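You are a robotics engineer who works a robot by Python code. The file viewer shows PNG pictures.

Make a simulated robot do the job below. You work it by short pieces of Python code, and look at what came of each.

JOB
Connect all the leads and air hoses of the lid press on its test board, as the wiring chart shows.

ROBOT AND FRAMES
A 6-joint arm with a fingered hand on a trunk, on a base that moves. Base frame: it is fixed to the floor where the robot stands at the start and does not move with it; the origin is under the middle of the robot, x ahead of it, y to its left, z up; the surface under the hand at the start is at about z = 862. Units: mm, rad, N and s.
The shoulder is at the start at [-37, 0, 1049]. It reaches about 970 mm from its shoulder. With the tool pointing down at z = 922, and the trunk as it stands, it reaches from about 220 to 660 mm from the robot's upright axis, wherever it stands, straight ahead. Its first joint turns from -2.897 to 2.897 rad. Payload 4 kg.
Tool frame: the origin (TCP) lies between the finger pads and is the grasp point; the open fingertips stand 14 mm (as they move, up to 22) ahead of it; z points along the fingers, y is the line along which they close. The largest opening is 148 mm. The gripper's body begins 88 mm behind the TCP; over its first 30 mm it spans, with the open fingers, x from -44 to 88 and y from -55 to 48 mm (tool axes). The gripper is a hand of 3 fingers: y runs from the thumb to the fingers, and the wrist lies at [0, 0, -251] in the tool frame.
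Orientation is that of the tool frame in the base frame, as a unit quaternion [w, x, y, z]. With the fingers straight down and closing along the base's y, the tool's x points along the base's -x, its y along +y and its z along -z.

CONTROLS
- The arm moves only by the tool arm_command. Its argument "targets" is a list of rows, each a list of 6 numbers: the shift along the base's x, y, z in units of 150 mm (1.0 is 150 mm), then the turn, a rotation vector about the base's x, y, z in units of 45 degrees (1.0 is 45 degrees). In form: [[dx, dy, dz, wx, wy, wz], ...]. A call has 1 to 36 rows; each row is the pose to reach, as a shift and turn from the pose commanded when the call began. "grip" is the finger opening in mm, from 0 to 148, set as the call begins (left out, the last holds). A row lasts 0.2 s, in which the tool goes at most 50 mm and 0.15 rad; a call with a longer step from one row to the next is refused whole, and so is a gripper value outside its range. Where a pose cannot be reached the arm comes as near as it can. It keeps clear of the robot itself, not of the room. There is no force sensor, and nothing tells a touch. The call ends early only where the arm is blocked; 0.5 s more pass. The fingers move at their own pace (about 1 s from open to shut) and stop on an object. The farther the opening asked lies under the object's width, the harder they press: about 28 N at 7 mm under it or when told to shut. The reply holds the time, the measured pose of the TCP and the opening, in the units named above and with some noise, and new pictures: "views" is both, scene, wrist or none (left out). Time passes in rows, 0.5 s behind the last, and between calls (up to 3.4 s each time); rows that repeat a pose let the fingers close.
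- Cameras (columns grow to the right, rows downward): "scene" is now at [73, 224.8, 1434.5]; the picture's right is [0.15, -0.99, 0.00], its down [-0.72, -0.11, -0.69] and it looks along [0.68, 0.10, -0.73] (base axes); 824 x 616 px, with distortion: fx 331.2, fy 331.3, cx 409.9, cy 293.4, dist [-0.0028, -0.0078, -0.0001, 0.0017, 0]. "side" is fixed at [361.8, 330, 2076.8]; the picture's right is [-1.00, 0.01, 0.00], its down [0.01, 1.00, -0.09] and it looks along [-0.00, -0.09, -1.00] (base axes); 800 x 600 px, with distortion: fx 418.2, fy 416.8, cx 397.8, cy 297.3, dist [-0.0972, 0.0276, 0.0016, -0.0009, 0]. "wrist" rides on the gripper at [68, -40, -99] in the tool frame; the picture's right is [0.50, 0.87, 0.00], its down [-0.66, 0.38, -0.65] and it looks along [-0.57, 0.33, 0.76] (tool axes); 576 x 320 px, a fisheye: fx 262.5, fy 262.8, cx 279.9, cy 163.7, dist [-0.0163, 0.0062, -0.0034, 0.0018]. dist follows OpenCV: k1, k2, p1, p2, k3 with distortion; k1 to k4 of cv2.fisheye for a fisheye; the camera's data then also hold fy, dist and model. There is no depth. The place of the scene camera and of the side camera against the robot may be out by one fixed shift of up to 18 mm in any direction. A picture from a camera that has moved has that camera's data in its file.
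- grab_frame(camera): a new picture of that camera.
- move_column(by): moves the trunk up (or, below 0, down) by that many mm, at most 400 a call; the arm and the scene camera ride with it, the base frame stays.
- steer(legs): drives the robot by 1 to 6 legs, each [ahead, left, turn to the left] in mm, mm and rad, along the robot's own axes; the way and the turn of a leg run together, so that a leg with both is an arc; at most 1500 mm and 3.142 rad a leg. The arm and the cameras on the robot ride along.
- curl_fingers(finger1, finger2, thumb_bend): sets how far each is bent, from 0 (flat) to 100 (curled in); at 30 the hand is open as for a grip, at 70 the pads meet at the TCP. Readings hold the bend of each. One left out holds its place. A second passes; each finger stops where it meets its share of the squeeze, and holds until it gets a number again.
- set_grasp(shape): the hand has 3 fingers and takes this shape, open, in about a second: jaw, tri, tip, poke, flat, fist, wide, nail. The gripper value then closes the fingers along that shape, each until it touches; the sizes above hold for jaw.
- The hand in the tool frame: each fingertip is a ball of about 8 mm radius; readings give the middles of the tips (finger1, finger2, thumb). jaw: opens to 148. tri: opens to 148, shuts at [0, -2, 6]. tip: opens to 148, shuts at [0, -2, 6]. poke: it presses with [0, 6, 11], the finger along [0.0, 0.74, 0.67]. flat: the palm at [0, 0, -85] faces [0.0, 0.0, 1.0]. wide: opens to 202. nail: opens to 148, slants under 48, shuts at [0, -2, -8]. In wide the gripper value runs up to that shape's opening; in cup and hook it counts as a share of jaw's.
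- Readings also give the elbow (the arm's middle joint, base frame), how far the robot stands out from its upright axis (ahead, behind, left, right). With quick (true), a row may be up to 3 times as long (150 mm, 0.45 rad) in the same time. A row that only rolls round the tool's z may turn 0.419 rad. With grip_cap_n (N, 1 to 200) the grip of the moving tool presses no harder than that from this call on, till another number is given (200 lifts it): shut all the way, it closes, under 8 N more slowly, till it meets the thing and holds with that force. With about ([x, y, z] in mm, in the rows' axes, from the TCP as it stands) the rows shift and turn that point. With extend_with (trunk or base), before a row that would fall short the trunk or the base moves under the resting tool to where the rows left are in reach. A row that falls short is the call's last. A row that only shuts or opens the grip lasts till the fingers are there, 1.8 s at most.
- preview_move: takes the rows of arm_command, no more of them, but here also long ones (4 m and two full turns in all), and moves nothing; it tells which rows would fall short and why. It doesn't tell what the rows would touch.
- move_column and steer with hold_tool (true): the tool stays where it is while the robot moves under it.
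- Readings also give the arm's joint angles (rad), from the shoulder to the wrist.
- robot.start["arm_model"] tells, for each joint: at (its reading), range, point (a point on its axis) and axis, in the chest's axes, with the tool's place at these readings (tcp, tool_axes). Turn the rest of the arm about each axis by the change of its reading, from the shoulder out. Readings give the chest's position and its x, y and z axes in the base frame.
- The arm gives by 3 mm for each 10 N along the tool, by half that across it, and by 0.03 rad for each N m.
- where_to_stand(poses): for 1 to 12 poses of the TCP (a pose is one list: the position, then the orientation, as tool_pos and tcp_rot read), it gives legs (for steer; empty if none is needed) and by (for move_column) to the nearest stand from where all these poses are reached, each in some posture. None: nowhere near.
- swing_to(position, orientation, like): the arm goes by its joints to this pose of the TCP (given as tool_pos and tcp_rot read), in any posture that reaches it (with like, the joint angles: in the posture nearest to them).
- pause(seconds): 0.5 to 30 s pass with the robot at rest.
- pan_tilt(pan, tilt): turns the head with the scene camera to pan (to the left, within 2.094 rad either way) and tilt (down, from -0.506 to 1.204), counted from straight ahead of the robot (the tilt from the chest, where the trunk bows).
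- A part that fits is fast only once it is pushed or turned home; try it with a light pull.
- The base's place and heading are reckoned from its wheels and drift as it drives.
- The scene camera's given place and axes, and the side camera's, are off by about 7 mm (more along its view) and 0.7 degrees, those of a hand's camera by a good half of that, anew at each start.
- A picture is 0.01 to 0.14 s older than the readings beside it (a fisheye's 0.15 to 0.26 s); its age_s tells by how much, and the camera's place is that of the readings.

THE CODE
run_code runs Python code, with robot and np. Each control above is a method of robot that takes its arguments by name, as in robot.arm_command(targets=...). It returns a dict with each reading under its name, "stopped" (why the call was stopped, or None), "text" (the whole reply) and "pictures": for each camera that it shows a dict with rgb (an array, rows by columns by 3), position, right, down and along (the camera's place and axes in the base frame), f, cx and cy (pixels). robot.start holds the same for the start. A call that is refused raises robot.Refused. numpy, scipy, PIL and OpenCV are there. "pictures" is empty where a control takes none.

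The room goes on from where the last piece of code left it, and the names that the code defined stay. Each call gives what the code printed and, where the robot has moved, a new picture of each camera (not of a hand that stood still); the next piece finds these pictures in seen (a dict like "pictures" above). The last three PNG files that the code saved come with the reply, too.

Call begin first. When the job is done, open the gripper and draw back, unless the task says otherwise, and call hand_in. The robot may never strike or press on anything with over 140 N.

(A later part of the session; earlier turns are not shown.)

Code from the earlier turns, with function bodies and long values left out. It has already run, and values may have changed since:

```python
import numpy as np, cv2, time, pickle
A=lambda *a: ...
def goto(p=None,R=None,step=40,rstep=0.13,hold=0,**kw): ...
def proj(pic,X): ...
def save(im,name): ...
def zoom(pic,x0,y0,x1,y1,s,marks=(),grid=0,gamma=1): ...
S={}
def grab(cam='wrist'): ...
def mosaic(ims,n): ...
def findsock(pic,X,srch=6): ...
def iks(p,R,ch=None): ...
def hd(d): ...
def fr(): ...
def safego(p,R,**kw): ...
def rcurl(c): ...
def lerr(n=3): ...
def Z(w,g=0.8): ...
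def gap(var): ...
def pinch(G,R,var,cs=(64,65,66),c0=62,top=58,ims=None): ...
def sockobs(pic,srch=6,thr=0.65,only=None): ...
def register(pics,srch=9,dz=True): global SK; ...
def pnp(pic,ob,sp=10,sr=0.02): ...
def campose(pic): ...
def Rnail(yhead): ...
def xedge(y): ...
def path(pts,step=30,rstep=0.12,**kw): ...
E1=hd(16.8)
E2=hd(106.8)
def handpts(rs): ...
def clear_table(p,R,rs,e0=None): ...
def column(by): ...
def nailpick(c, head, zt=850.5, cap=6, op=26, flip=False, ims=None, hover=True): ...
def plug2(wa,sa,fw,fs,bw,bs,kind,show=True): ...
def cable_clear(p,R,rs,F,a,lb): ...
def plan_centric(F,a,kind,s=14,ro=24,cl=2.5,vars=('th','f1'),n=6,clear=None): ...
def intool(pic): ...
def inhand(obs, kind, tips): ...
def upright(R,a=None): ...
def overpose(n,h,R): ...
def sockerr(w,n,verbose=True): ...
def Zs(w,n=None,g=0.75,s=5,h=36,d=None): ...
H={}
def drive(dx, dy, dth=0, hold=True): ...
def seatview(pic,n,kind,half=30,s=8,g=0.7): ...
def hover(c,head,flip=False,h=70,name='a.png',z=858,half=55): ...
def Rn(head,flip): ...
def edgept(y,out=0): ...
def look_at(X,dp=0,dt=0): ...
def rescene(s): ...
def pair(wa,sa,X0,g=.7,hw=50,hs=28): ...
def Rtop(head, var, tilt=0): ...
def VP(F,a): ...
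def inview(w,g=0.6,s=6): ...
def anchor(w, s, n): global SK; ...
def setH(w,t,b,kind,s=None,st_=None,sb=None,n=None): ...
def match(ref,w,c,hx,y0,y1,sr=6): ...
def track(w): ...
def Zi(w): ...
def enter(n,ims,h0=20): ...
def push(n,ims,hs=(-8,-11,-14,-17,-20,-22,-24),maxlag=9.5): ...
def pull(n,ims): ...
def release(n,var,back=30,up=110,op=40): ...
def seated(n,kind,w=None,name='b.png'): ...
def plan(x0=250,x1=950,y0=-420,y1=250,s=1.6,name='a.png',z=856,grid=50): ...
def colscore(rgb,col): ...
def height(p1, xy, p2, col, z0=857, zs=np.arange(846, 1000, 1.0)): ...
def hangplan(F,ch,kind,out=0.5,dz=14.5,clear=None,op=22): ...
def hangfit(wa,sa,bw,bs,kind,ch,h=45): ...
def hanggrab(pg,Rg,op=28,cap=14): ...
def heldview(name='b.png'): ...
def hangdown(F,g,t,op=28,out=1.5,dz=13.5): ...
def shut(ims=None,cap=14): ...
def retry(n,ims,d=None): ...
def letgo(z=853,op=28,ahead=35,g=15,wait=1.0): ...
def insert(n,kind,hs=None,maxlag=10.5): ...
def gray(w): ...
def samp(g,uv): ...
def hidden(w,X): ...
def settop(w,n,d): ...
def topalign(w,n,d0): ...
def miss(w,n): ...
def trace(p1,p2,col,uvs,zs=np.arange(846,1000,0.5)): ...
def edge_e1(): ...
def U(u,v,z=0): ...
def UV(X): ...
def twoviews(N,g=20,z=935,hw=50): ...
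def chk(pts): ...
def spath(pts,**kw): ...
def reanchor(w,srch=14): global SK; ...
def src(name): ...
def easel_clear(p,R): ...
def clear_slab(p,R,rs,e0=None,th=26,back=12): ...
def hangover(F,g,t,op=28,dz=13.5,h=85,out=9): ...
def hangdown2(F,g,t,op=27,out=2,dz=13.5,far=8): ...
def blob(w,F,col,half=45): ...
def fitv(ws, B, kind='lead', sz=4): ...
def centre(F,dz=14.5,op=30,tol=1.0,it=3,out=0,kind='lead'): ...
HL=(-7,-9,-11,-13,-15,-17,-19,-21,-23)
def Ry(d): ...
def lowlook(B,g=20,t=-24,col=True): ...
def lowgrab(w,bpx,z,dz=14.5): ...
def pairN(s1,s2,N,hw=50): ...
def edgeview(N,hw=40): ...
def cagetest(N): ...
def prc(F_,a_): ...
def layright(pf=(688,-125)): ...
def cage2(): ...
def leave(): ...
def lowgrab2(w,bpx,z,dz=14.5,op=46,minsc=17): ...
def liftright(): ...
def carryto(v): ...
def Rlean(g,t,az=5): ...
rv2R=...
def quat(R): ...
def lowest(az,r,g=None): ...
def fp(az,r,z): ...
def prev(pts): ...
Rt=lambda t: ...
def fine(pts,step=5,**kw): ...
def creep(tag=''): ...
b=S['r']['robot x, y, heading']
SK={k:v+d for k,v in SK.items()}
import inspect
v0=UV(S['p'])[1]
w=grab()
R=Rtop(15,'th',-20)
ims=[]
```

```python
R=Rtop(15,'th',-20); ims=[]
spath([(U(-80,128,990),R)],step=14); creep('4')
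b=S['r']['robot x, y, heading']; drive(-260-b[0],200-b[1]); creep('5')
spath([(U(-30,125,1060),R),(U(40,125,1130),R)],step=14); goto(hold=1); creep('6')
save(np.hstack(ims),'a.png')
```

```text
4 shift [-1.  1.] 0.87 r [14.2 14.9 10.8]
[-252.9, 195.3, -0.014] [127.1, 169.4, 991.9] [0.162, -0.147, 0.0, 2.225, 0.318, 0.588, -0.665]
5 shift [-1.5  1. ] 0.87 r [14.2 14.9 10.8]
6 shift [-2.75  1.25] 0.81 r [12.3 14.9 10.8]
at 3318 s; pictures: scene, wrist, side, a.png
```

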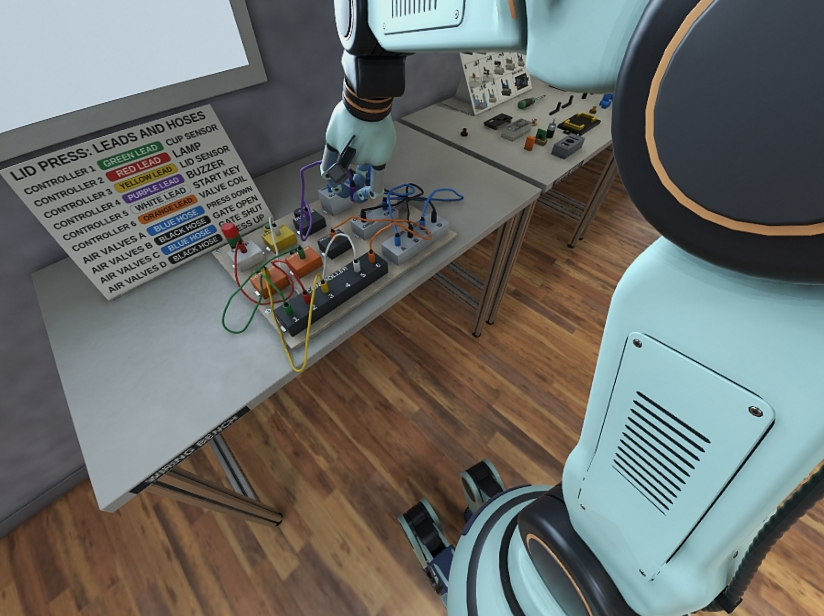

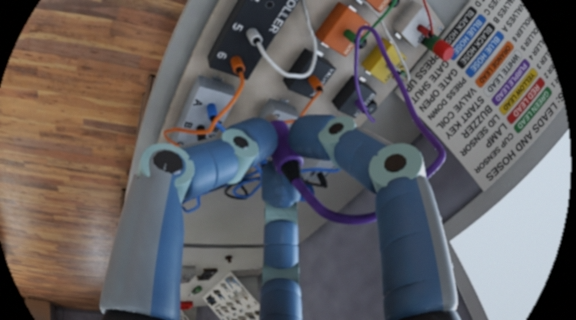

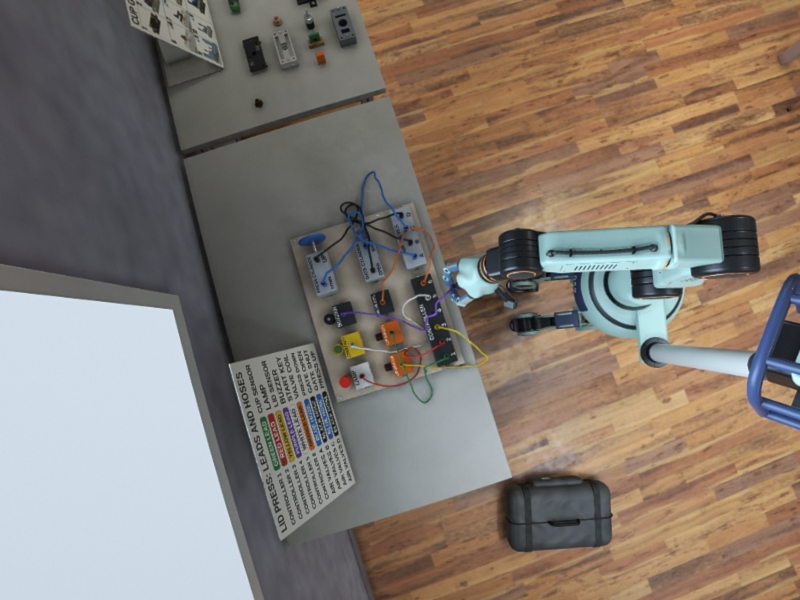

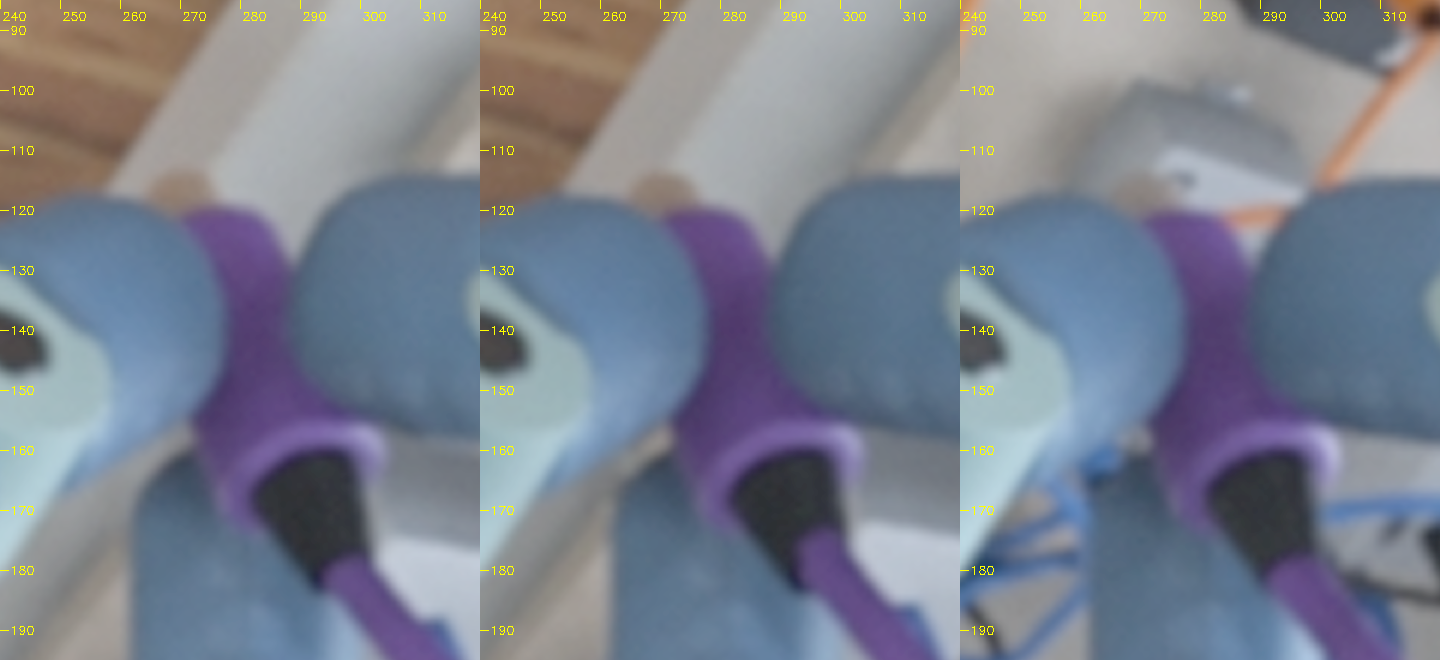

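```python
R=Rtop(17,'th',-20); ims=[]
spath([(SK['C4']+A(0,0,190)+10*E1,R),(SK['C4']+A(0,0,110),R)],step=12); goto(hold=3); creep('7')
w,s=heldview('a.png'); print(S['r']['joint angles'])
c=proj(w,SK['C4'])[0]; print(c, findsock(w,SK['C4'],14))
save(zoom(w,150,0,400,200,4,grid=20,gamma=0.8,marks=[proj(w,SK[k])[0] for k in ('C3','C4','C5','C6')]),'b.png')
```

```text
7 shift [-3.5  0.5] 0.84 r [13.7 14.9 10.9]
[-0.047, 0.187, 0.0, 1.719, 0.115, 0.721, -0.337]
[241.    53.34] (array([246.74,  45.94]), 0.9564080834388733, array([278.34, 246.27, 897.33]))
at 3322 s; pictures: scene, wrist, side, a.png, b.png
```

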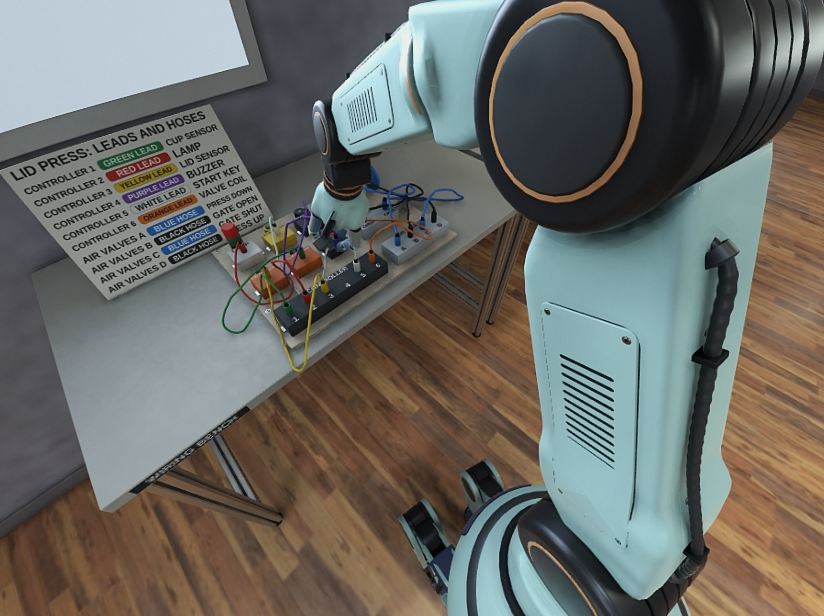

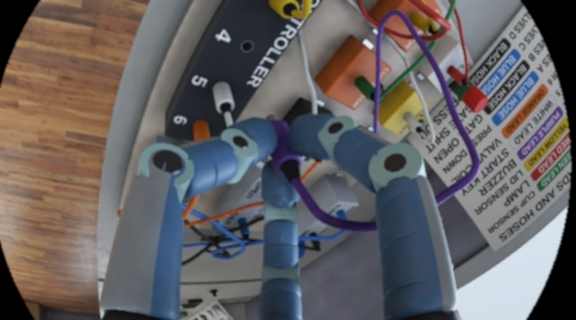

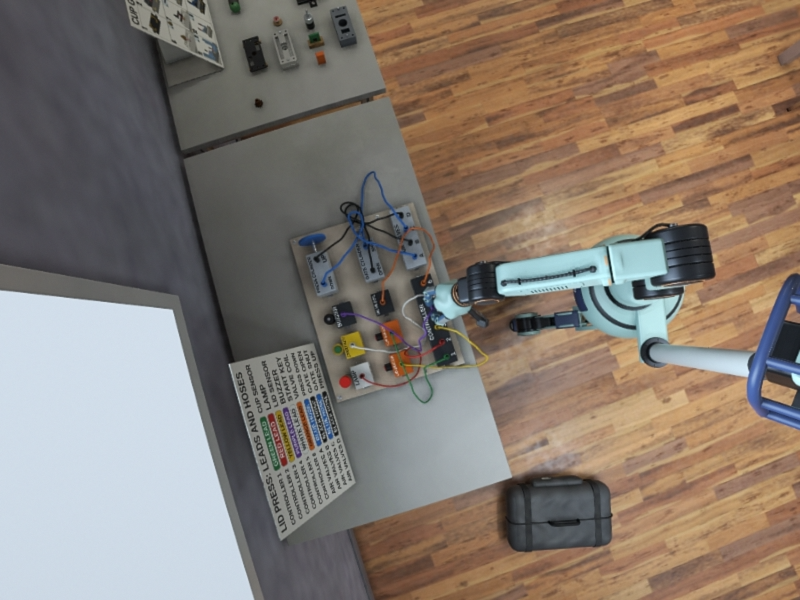

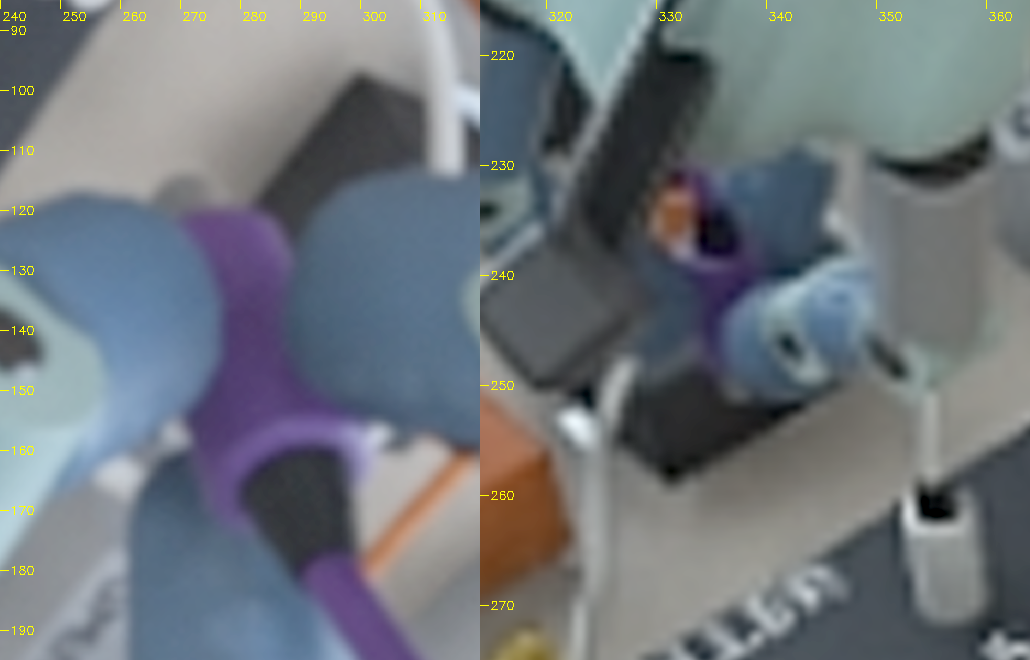

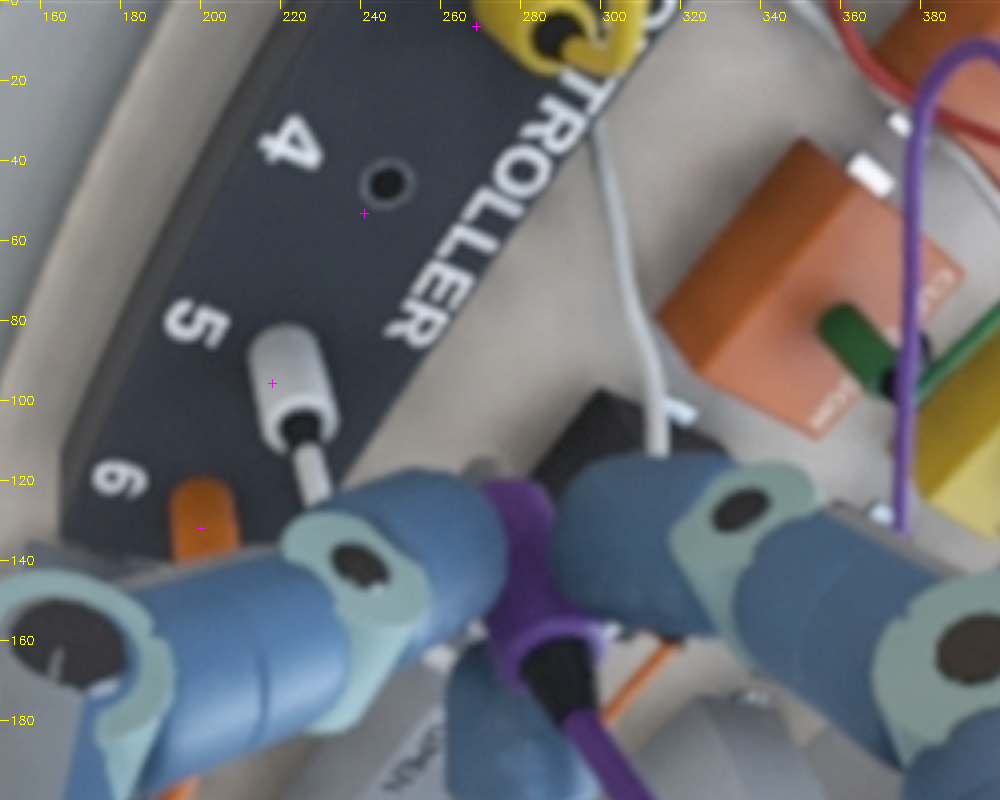

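```python
d=findsock(w,SK['C4'],14)[2]-SK['C4']; SK={k:v+d for k,v in SK.items()}
for k in ('top','d','z0'): H.pop(k,None)
setH(w,(270.5,120.5),(288.5,165),'lead')
sd=grab('side')
save(zoom(sd,370,270,470,370,9,grid=10,gamma=0.8),'a.png')
Ri=upright(S['cR']); p=overpose('C4',-13,Ri); P,Rr=handpts([13,13,11]); X=p+P@Ri.T-SK['C4']
sel=X[:,2]<110
print(np.c_[X[sel]@E1,X[sel]@E2,X[sel,2],np.broadcast_to(Rr,len(X))[sel]].round(0))
```

```text
tip [-0.09 -5.89 28.59] back [ 0.27  4.46 -2.96] axis [-0.01 -0.31  0.95] tilt 18.2 cost 0.2 sd [0.83 0.52 1.37]
[[  5.  11.  16.   9.]
 [  5.  14.  20.   9.]
 [  6.  16.  23.  10.]
 [  6.  19.  27.  10.]
 [  6.  21.  30.  10.]
 [  7.  24.  34.  10.]
 [  7.  24.  34.  10.]
 [  7.  26.  40.  10.]
 [  6.  29.  46.  10.]
 [  6.  32.  52.  11.]
 [  6.  35.  58.  11.]
 [  6.  38.  64.  11.]
 [  6.  38.  64.  11.]
 [  2.  37.  73.  11.]
 [ -2.  36.  83.  11.]
 [ -6.  34.  92.  11.]
 [-10.  33. 102.  11.]
 [  5. -11.  16.   9.]
 [  5. -14.  19.   9.]
 [  6. -17.  23.  10.]
 [  6. -19.  26.  10.]
 [  6. -22.  30.  10.]
 [  7. -24.  33.  10.]
 [  7. -24.  33.  10.]
 [  7. -27.  39.  10.]
 [  7. -30.  45.  10.]
 [  6. -33.  51.  11.]
 [  6. -36.  57.  11.]
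 [  6. -39.  63.  11.]
 [  6. -39.  63.  11.]
 [  2. -38.  73.  11.]
 [ -2. -37.  82.  11.]
 [ -5. -36.  92.  11.]
 [ -9. -35. 101.  11.]
 [-12.  -0.  11.   9.]
 [-16.  -0.  13.   9.]
 [-20.  -0.  15.  10.]
 [-23.  -0.  17.  10.]
 [-27.  -0.  19.  10.]
 [-31.  -0.  21.  10.]
 [-31.  -0.  21.  10.]
 [-36.  -0.  25.  10.]
 [-42.  -0.  29.  10.]
 [-47.  -1.  34.  11.]
 [-52.  -1.  38.  11.]
 [-57.  -1.  42.  11.]
 [-57.  -1.  42.  11.]
 [-59.  -1.  53.  11.]
 [-61.  -1.  63.  11.]
 [-63.  -1.  73.  11.]
 [-65.  -1.  83.  11.]
 [-67.  -1.  93.  11.]
 [-67.  -1. 108.  18.]
 [-77.  72. 105.  22.]]
at 3322 s; pictures: a.png
```

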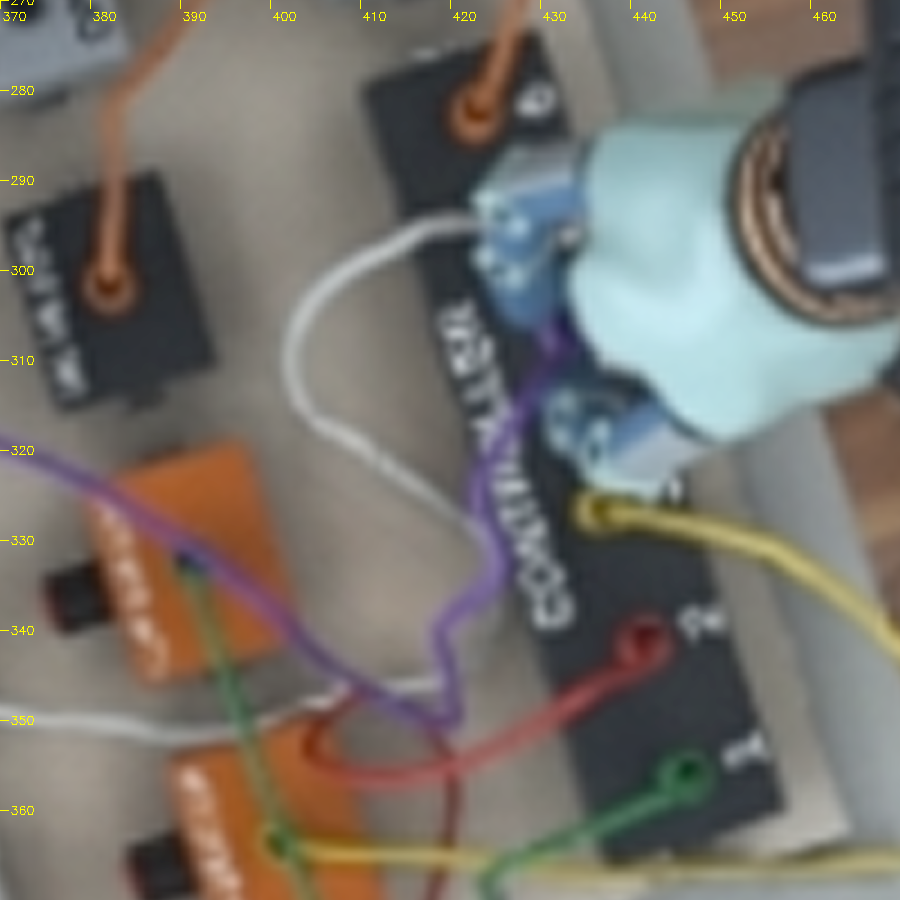

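```python
def poly(P,n=8):
    P=A(P); return np.vstack([np.linspace(P[i],P[i+1],n) for i in range(len(P)-1)])
wc=poly([(0,-43,33),(2,-43,45),(10,-43,60),(25,-42,70),(50,-33,70),(72,-15,55),(72,5,35)]); yc=poly([(0,43,33),(-2,44,45),(-10,48,58),(-25,55,65),(-50,70,60)])
bd=np.vstack([poly([(0,s*43,0),(0,s*43,25)]) for s in (-1,1)])
for dg in range(-60,76,15):
    Ri=upright(rv2R(A(0,0,np.radians(dg)))@S['cR']); out=[]
    P,Rr=handpts([13,13,11]); X=overpose('C4',-15,Ri)+P@Ri.T-SK['C4']; X=np.c_[X@E1,X@E2,X[:,2]]
    for o,r0 in ((wc,2),(yc,2),(bd,6.5)):
        out.append((np.linalg.norm(X[:,None]-o[None],axis=2)-np.broadcast_to(Rr,len(X))[:,None]-r0).min())
    q=sorted(iks(overpose('C4',0,Ri),Ri),key=lambda q:abs(q[3]))[0]
    print(dg,np.round(out,1),np.round(q,2))
```

```text
-60 [18.6 -6.6  5.3] [-0.22  0.35  1.69 -0.42  0.77  1.24]
-45 [12.   7.5  8.6] [-0.19  0.32  1.75 -0.36  0.66  0.92]
-30 [ 4.9 18.   4. ] [-0.15  0.29  1.79 -0.23  0.59  0.53]
-15 [-1.7  9.7  2.3] [-0.1   0.29  1.8  -0.05  0.56  0.09]
0 [-7.6  2.4  4.2] [-0.06  0.29  1.79  0.14  0.58 -0.36]
15 [-6.3 -1.3  3.1] [-0.01  0.31  1.76  0.29  0.64 -0.76]
30 [-2.6  0.3  4.7] [ 0.02  0.34  1.7   0.37  0.74 -1.1 ]
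45 [1.3 7.8 9. ] [ 0.04  0.39  1.63  0.4   0.86 -1.38]
60 [ 7.2 17.2  4.5] [ 0.05  0.44  1.54  0.39  0.98 -1.62]
75 [-0.7 25.  -6. ] [ 0.05  0.49  1.44  0.37  1.1  -1.85]
at 3322 s; pictures: none, as the robot has not moved
```

```python
Ri=upright(rv2R(A(0,0,np.radians(52)))@S['cR']); ims=[]
spath([(overpose('C4',80,Ri),Ri)],step=10,rstep=0.09); creep('8')
spath([(overpose('C4',45,Ri),Ri)],step=10); goto(hold=3); creep('9')
w,s=heldview('a.png'); print(S['r']['joint angles'])
c=proj(w,SK['C4'])[0]; print(c, findsock(w,SK['C4'],8), SK['C4'])
save(zoom(w,150,0,400,200,4,grid=20,gamma=0.8,marks=[proj(w,SK[k])[0] for k in ('C3','C4','C5','C6')]),'b.png')
```

```text
8 shift [-3.5  0.5] 0.74 r [13.4 14.9 10.9]
9 shift [-3.5   0.75] 0.74 r [13.4 14.9 10.9]
[0.045, 0.356, 0.0, 1.538, 0.37, 1.012, -1.452]
[254.66  77.45] (array([253.41,  79.48]), 0.8898719549179077, array([279.96, 245.58, 897.33])) [278.34 246.27 897.33]
at 3328 s; pictures: scene, wrist, side, a.png, b.png
```

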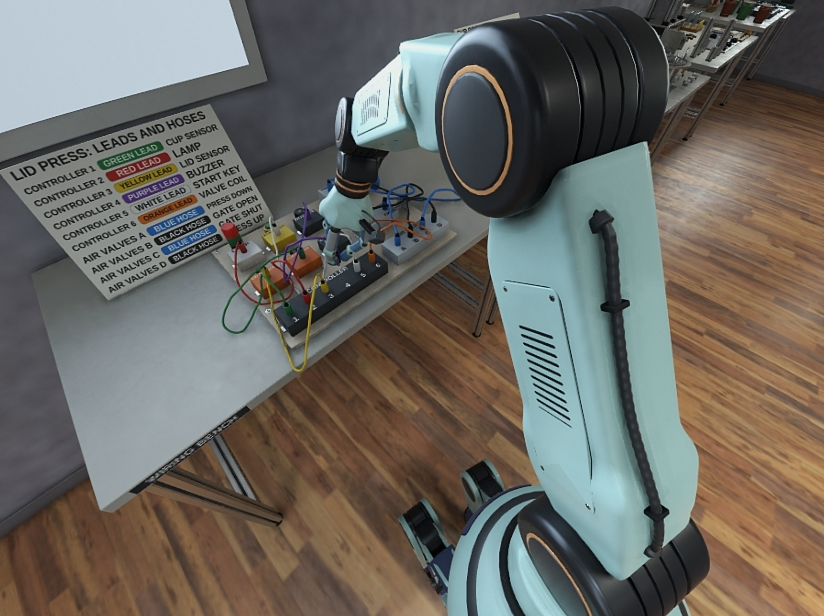

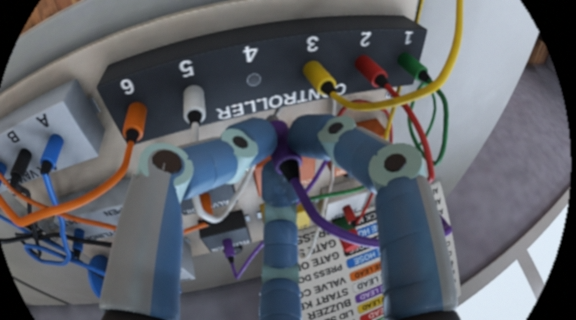

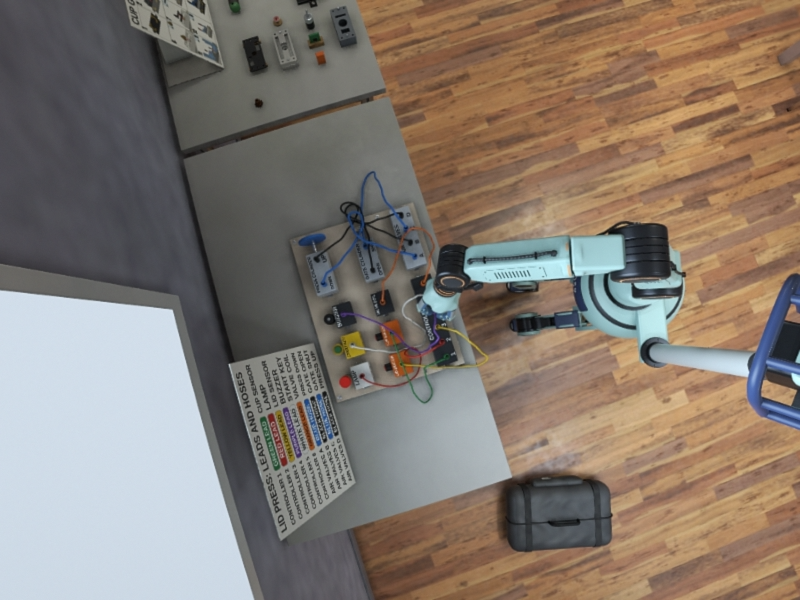

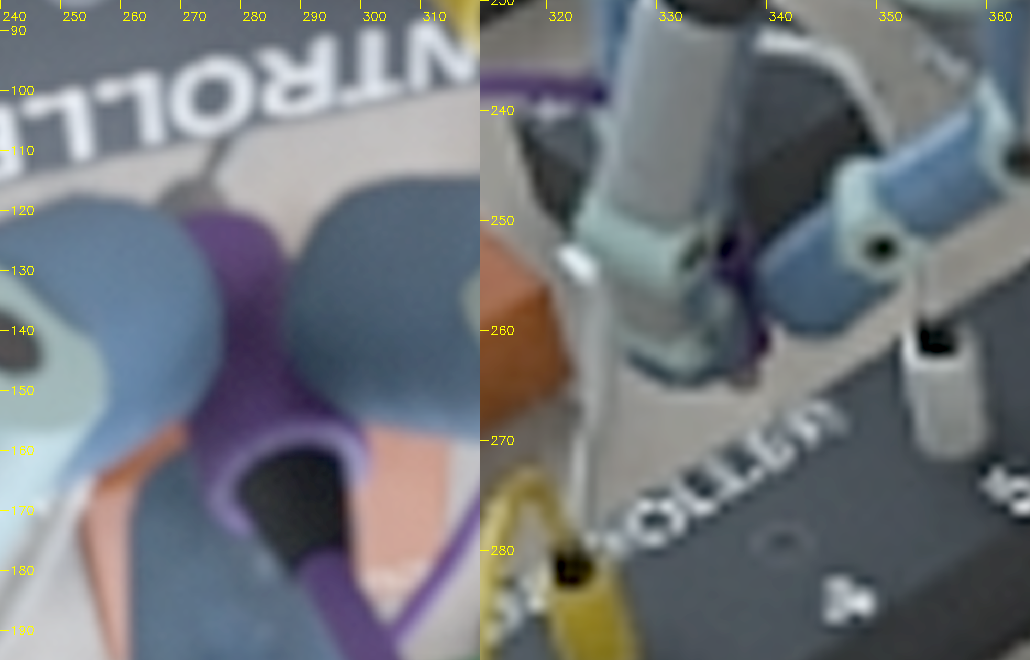

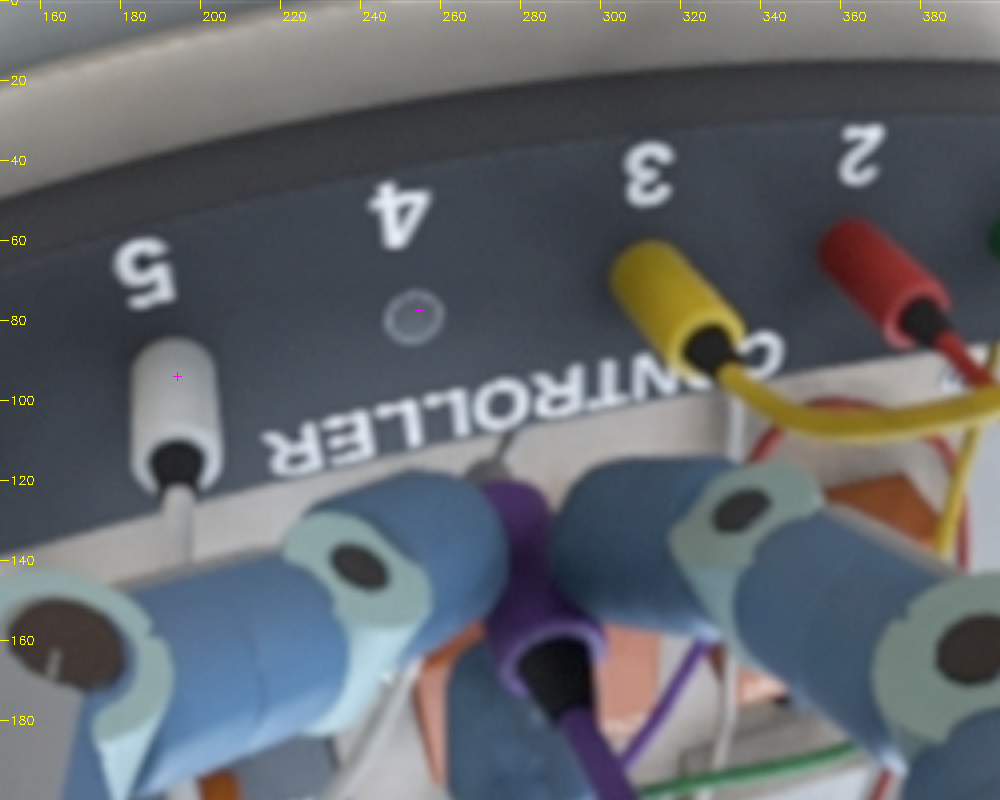

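```python
d=findsock(w,SK['C4'],8)[2]-SK['C4']; SK={k:v+d for k,v in SK.items()}
for k in ('top','d','z0'): H.pop(k,None)
setH(w,(271.5,120.8),(288,165.5),'lead')
ims=[]; ok=enter('C4',ims); print(ok); save(mosaic(ims,3),'a.png')
```

```text
tip [-0.08 -5.27 28.77] back [-0.09  4.4  -2.99] axis [ 0.   -0.29  0.96] tilt 16.9 cost 0.2 sd [0.83 0.53 1.37]
track [-0.5 -0.5] 0.91 [-0.25 -0.5 ] 0.96
miss [  0.06   2.07 -20.15]
track [ 1.25 -0.25] 0.79 [-0.5  -0.75] 0.96
miss [ -0.53  -0.8  -10.27]
miss [-0.66  0.62 -5.03]
at -5: miss [ 0.88 -0.04  3.44] lag 1.8 back moved [0.25 0.  ] 0.97
True
at 3335 s; pictures: scene, wrist, side, a.png
```

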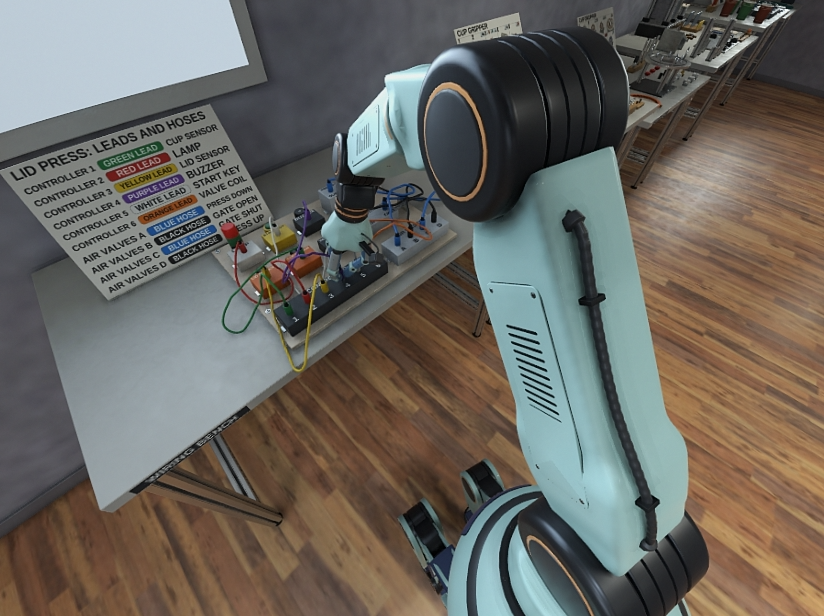

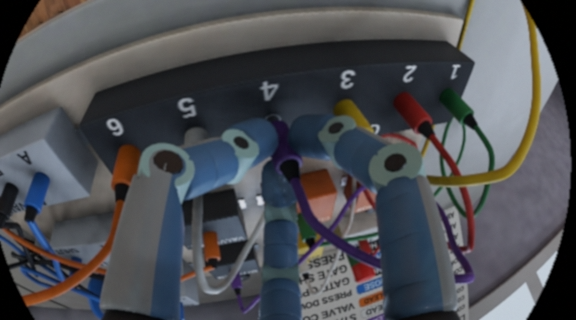

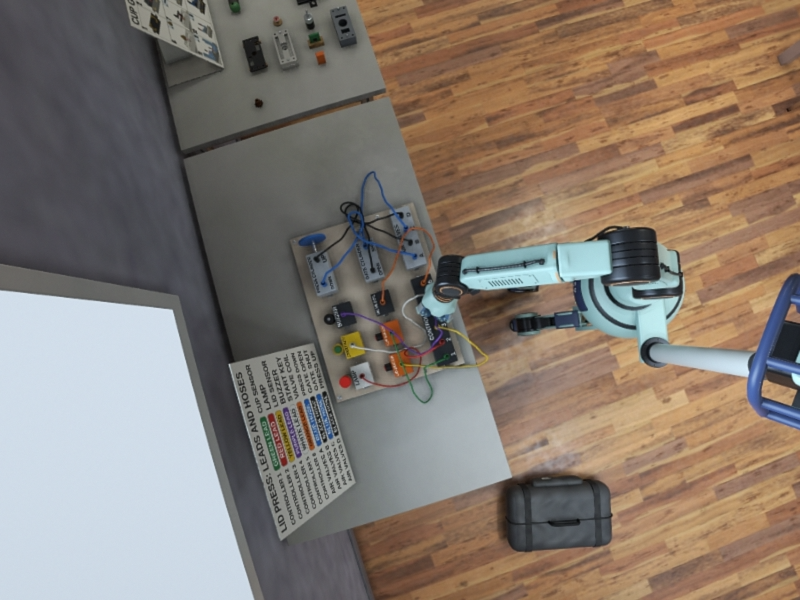

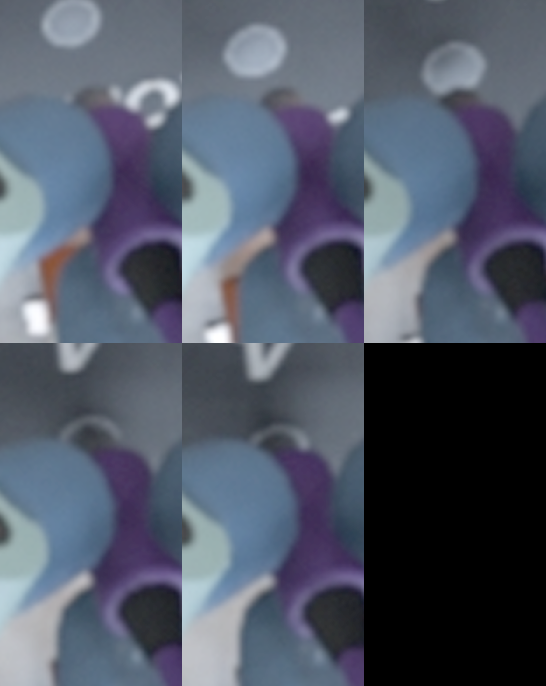

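```python
goto(grip=0,grip_cap_n=13,hold=2); ims=[Zi(grab())]
push('C4',ims,hs=HL,maxlag=8); save(mosaic(ims,3),'a.png'); fr()
```

```text
-7 lag 1.4 hand depth 4.7 slip [1.5  0.75] 0.95
-9 lag 2.8 hand depth 6.2 slip [1.5 1.5] 0.96
-11 lag 3.7 hand depth 6.8 slip [1.25 1.5 ] 0.97
-13 lag 4.7 hand depth 7.7 slip [1. 2.] 0.96
-15 lag 5.6 hand depth 9.0 slip [1.5 3. ] 0.96
-17 lag 5.0 hand depth 10.7 slip [1.25 3.  ] 0.96
-19 lag 5.8 hand depth 12.8 slip [1.  2.5] 0.97
-21 lag 6.5 hand depth 13.6 slip [1.25 4.  ] 0.97
-23 lag 8.2 hand depth 14.0 slip [1.75 4.5 ] 0.96
r [13.51 14.46  9.5 ] z [4.8 3.3 4.1] bend [68.0, 68.0, 68.0] world z [913.3  915.28 909.49]
at 3341 s; pictures: scene, wrist, side, a.png
```

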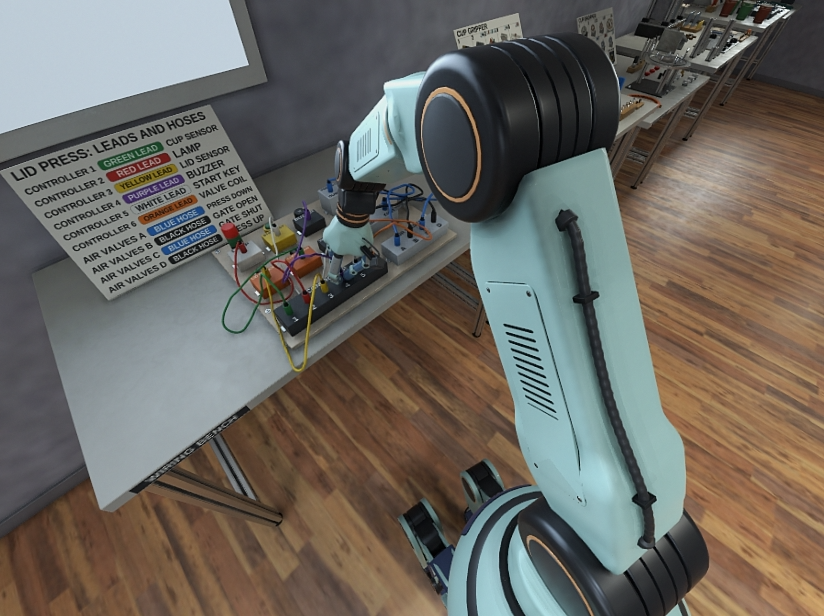

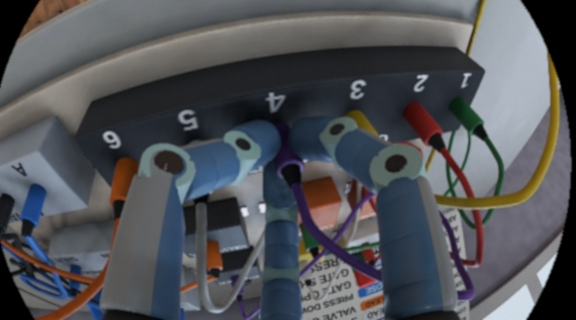

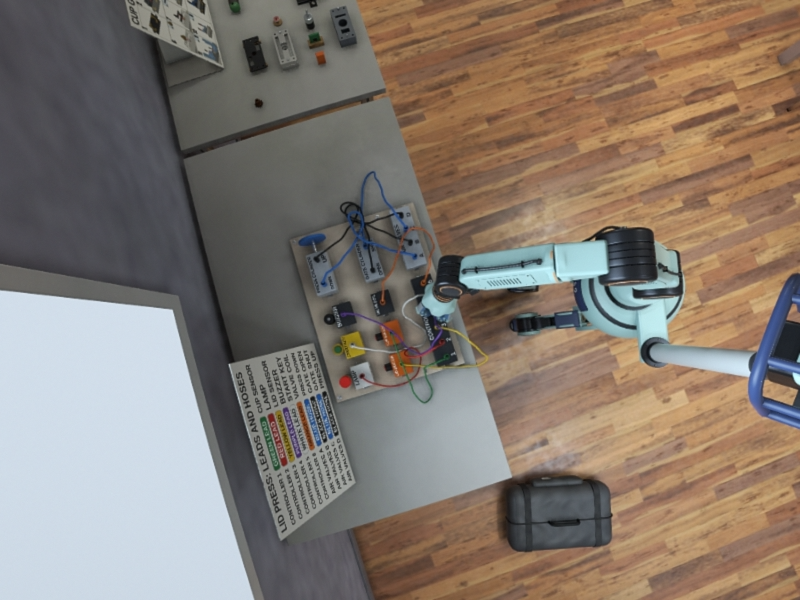

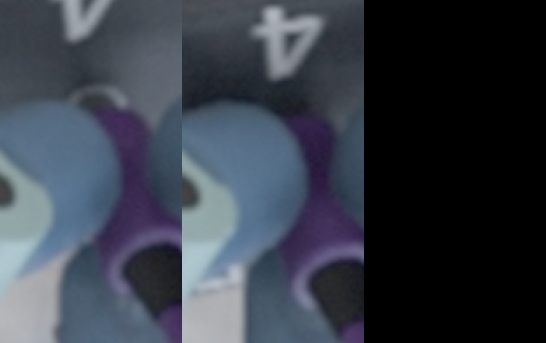

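```python
ims=[]; pull('C4',ims); save(mosaic(ims,1),'a.png')
```

```text
pull 0.5 lag 1.1 hand depth 12.7
pull 3.0 lag -0.9 hand depth 12.0
pull 0.5 lag 1.2 hand depth 12.3
at 3343 s; pictures: scene, wrist, side, a.png
```

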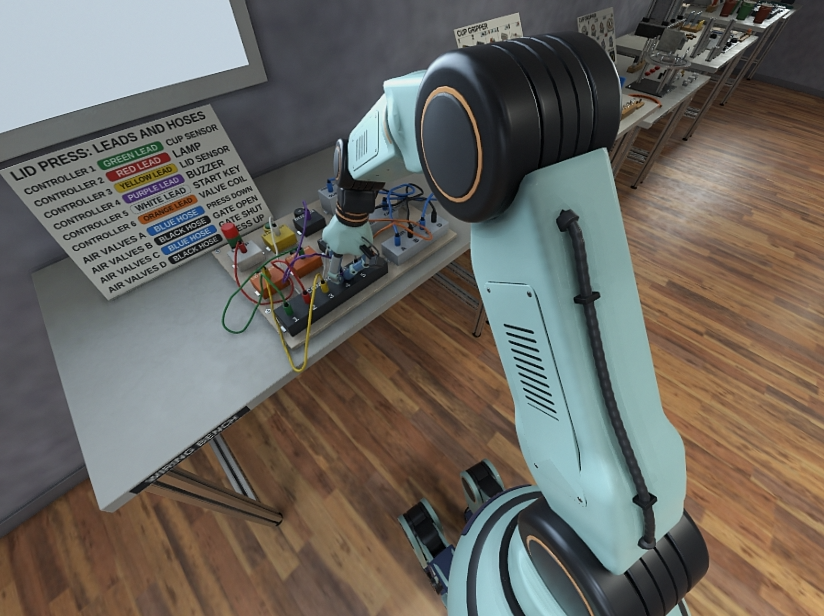

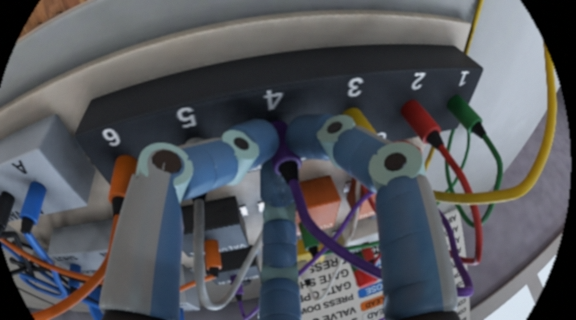

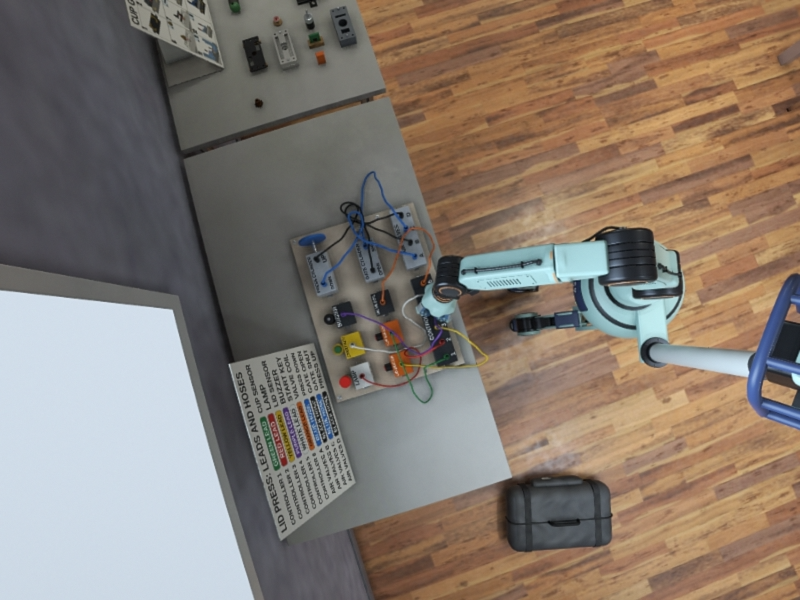

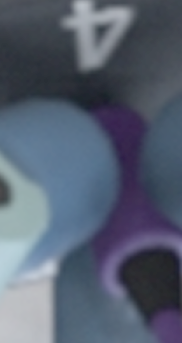

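```python
release('C4','th',back=0,up=55,op=26); goto(hold=2); seated('C4','lead')
```

```text
no sockets seen
C4 front face above the top: -1.7 mm
at 3348 s; pictures: scene, wrist, side, b.png
```

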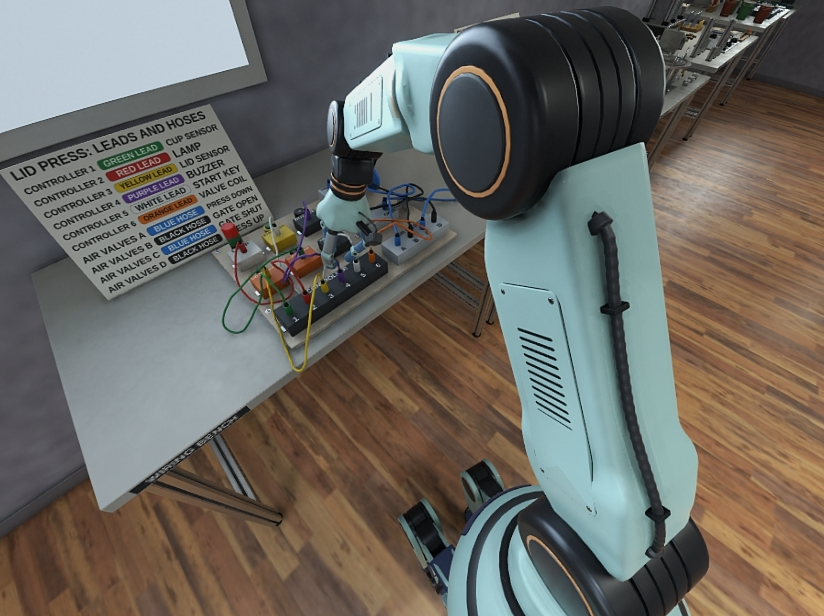

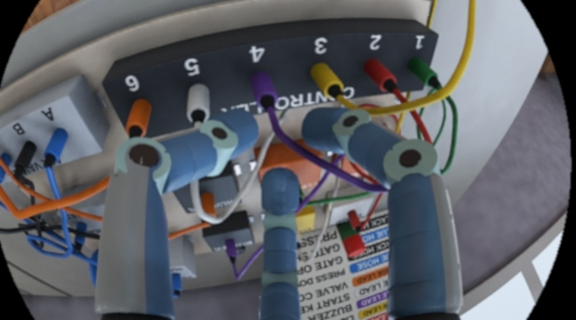

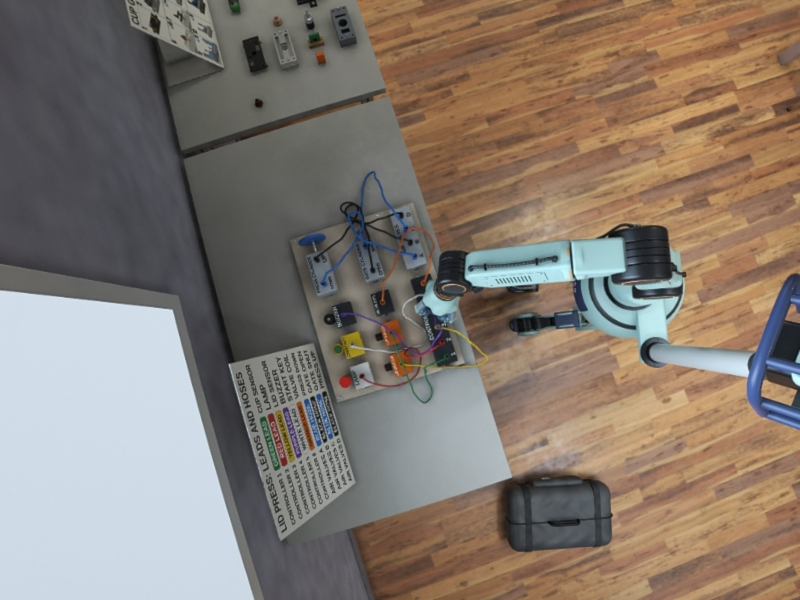

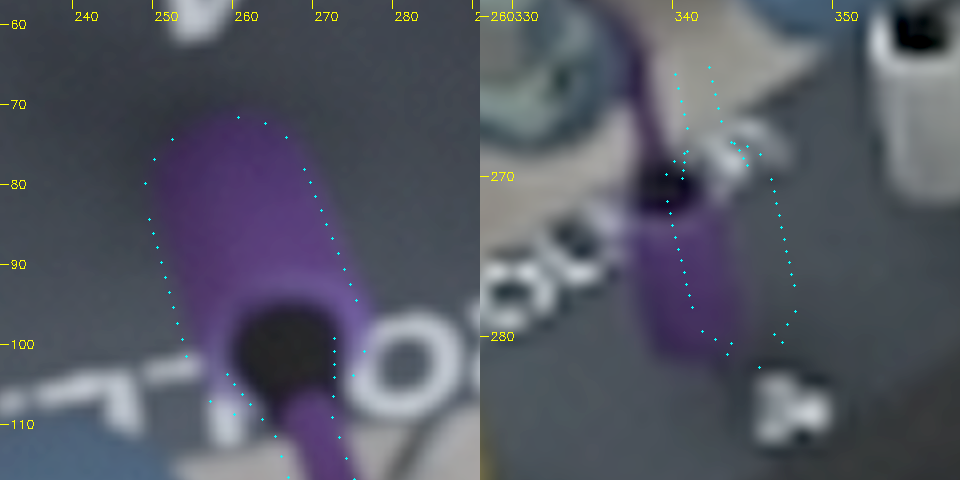

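```python
R=S['cR'].copy(); p=S['cp'].copy(); d=hd(249); ims=[]
goto(grip=36,hold=2)
for dd,dz in ((12,20),(30,40),(45,80),(55,130)):
    safego(p+d*dd+A(0,0,dz),R,step=10,hold=1); ims.append(grab()['rgb'])
save(np.vstack([np.hstack(ims[:2]),np.hstack(ims[2:])]),'a.png')
```

```text
at 3354 s; pictures: scene, wrist, side, a.png
```

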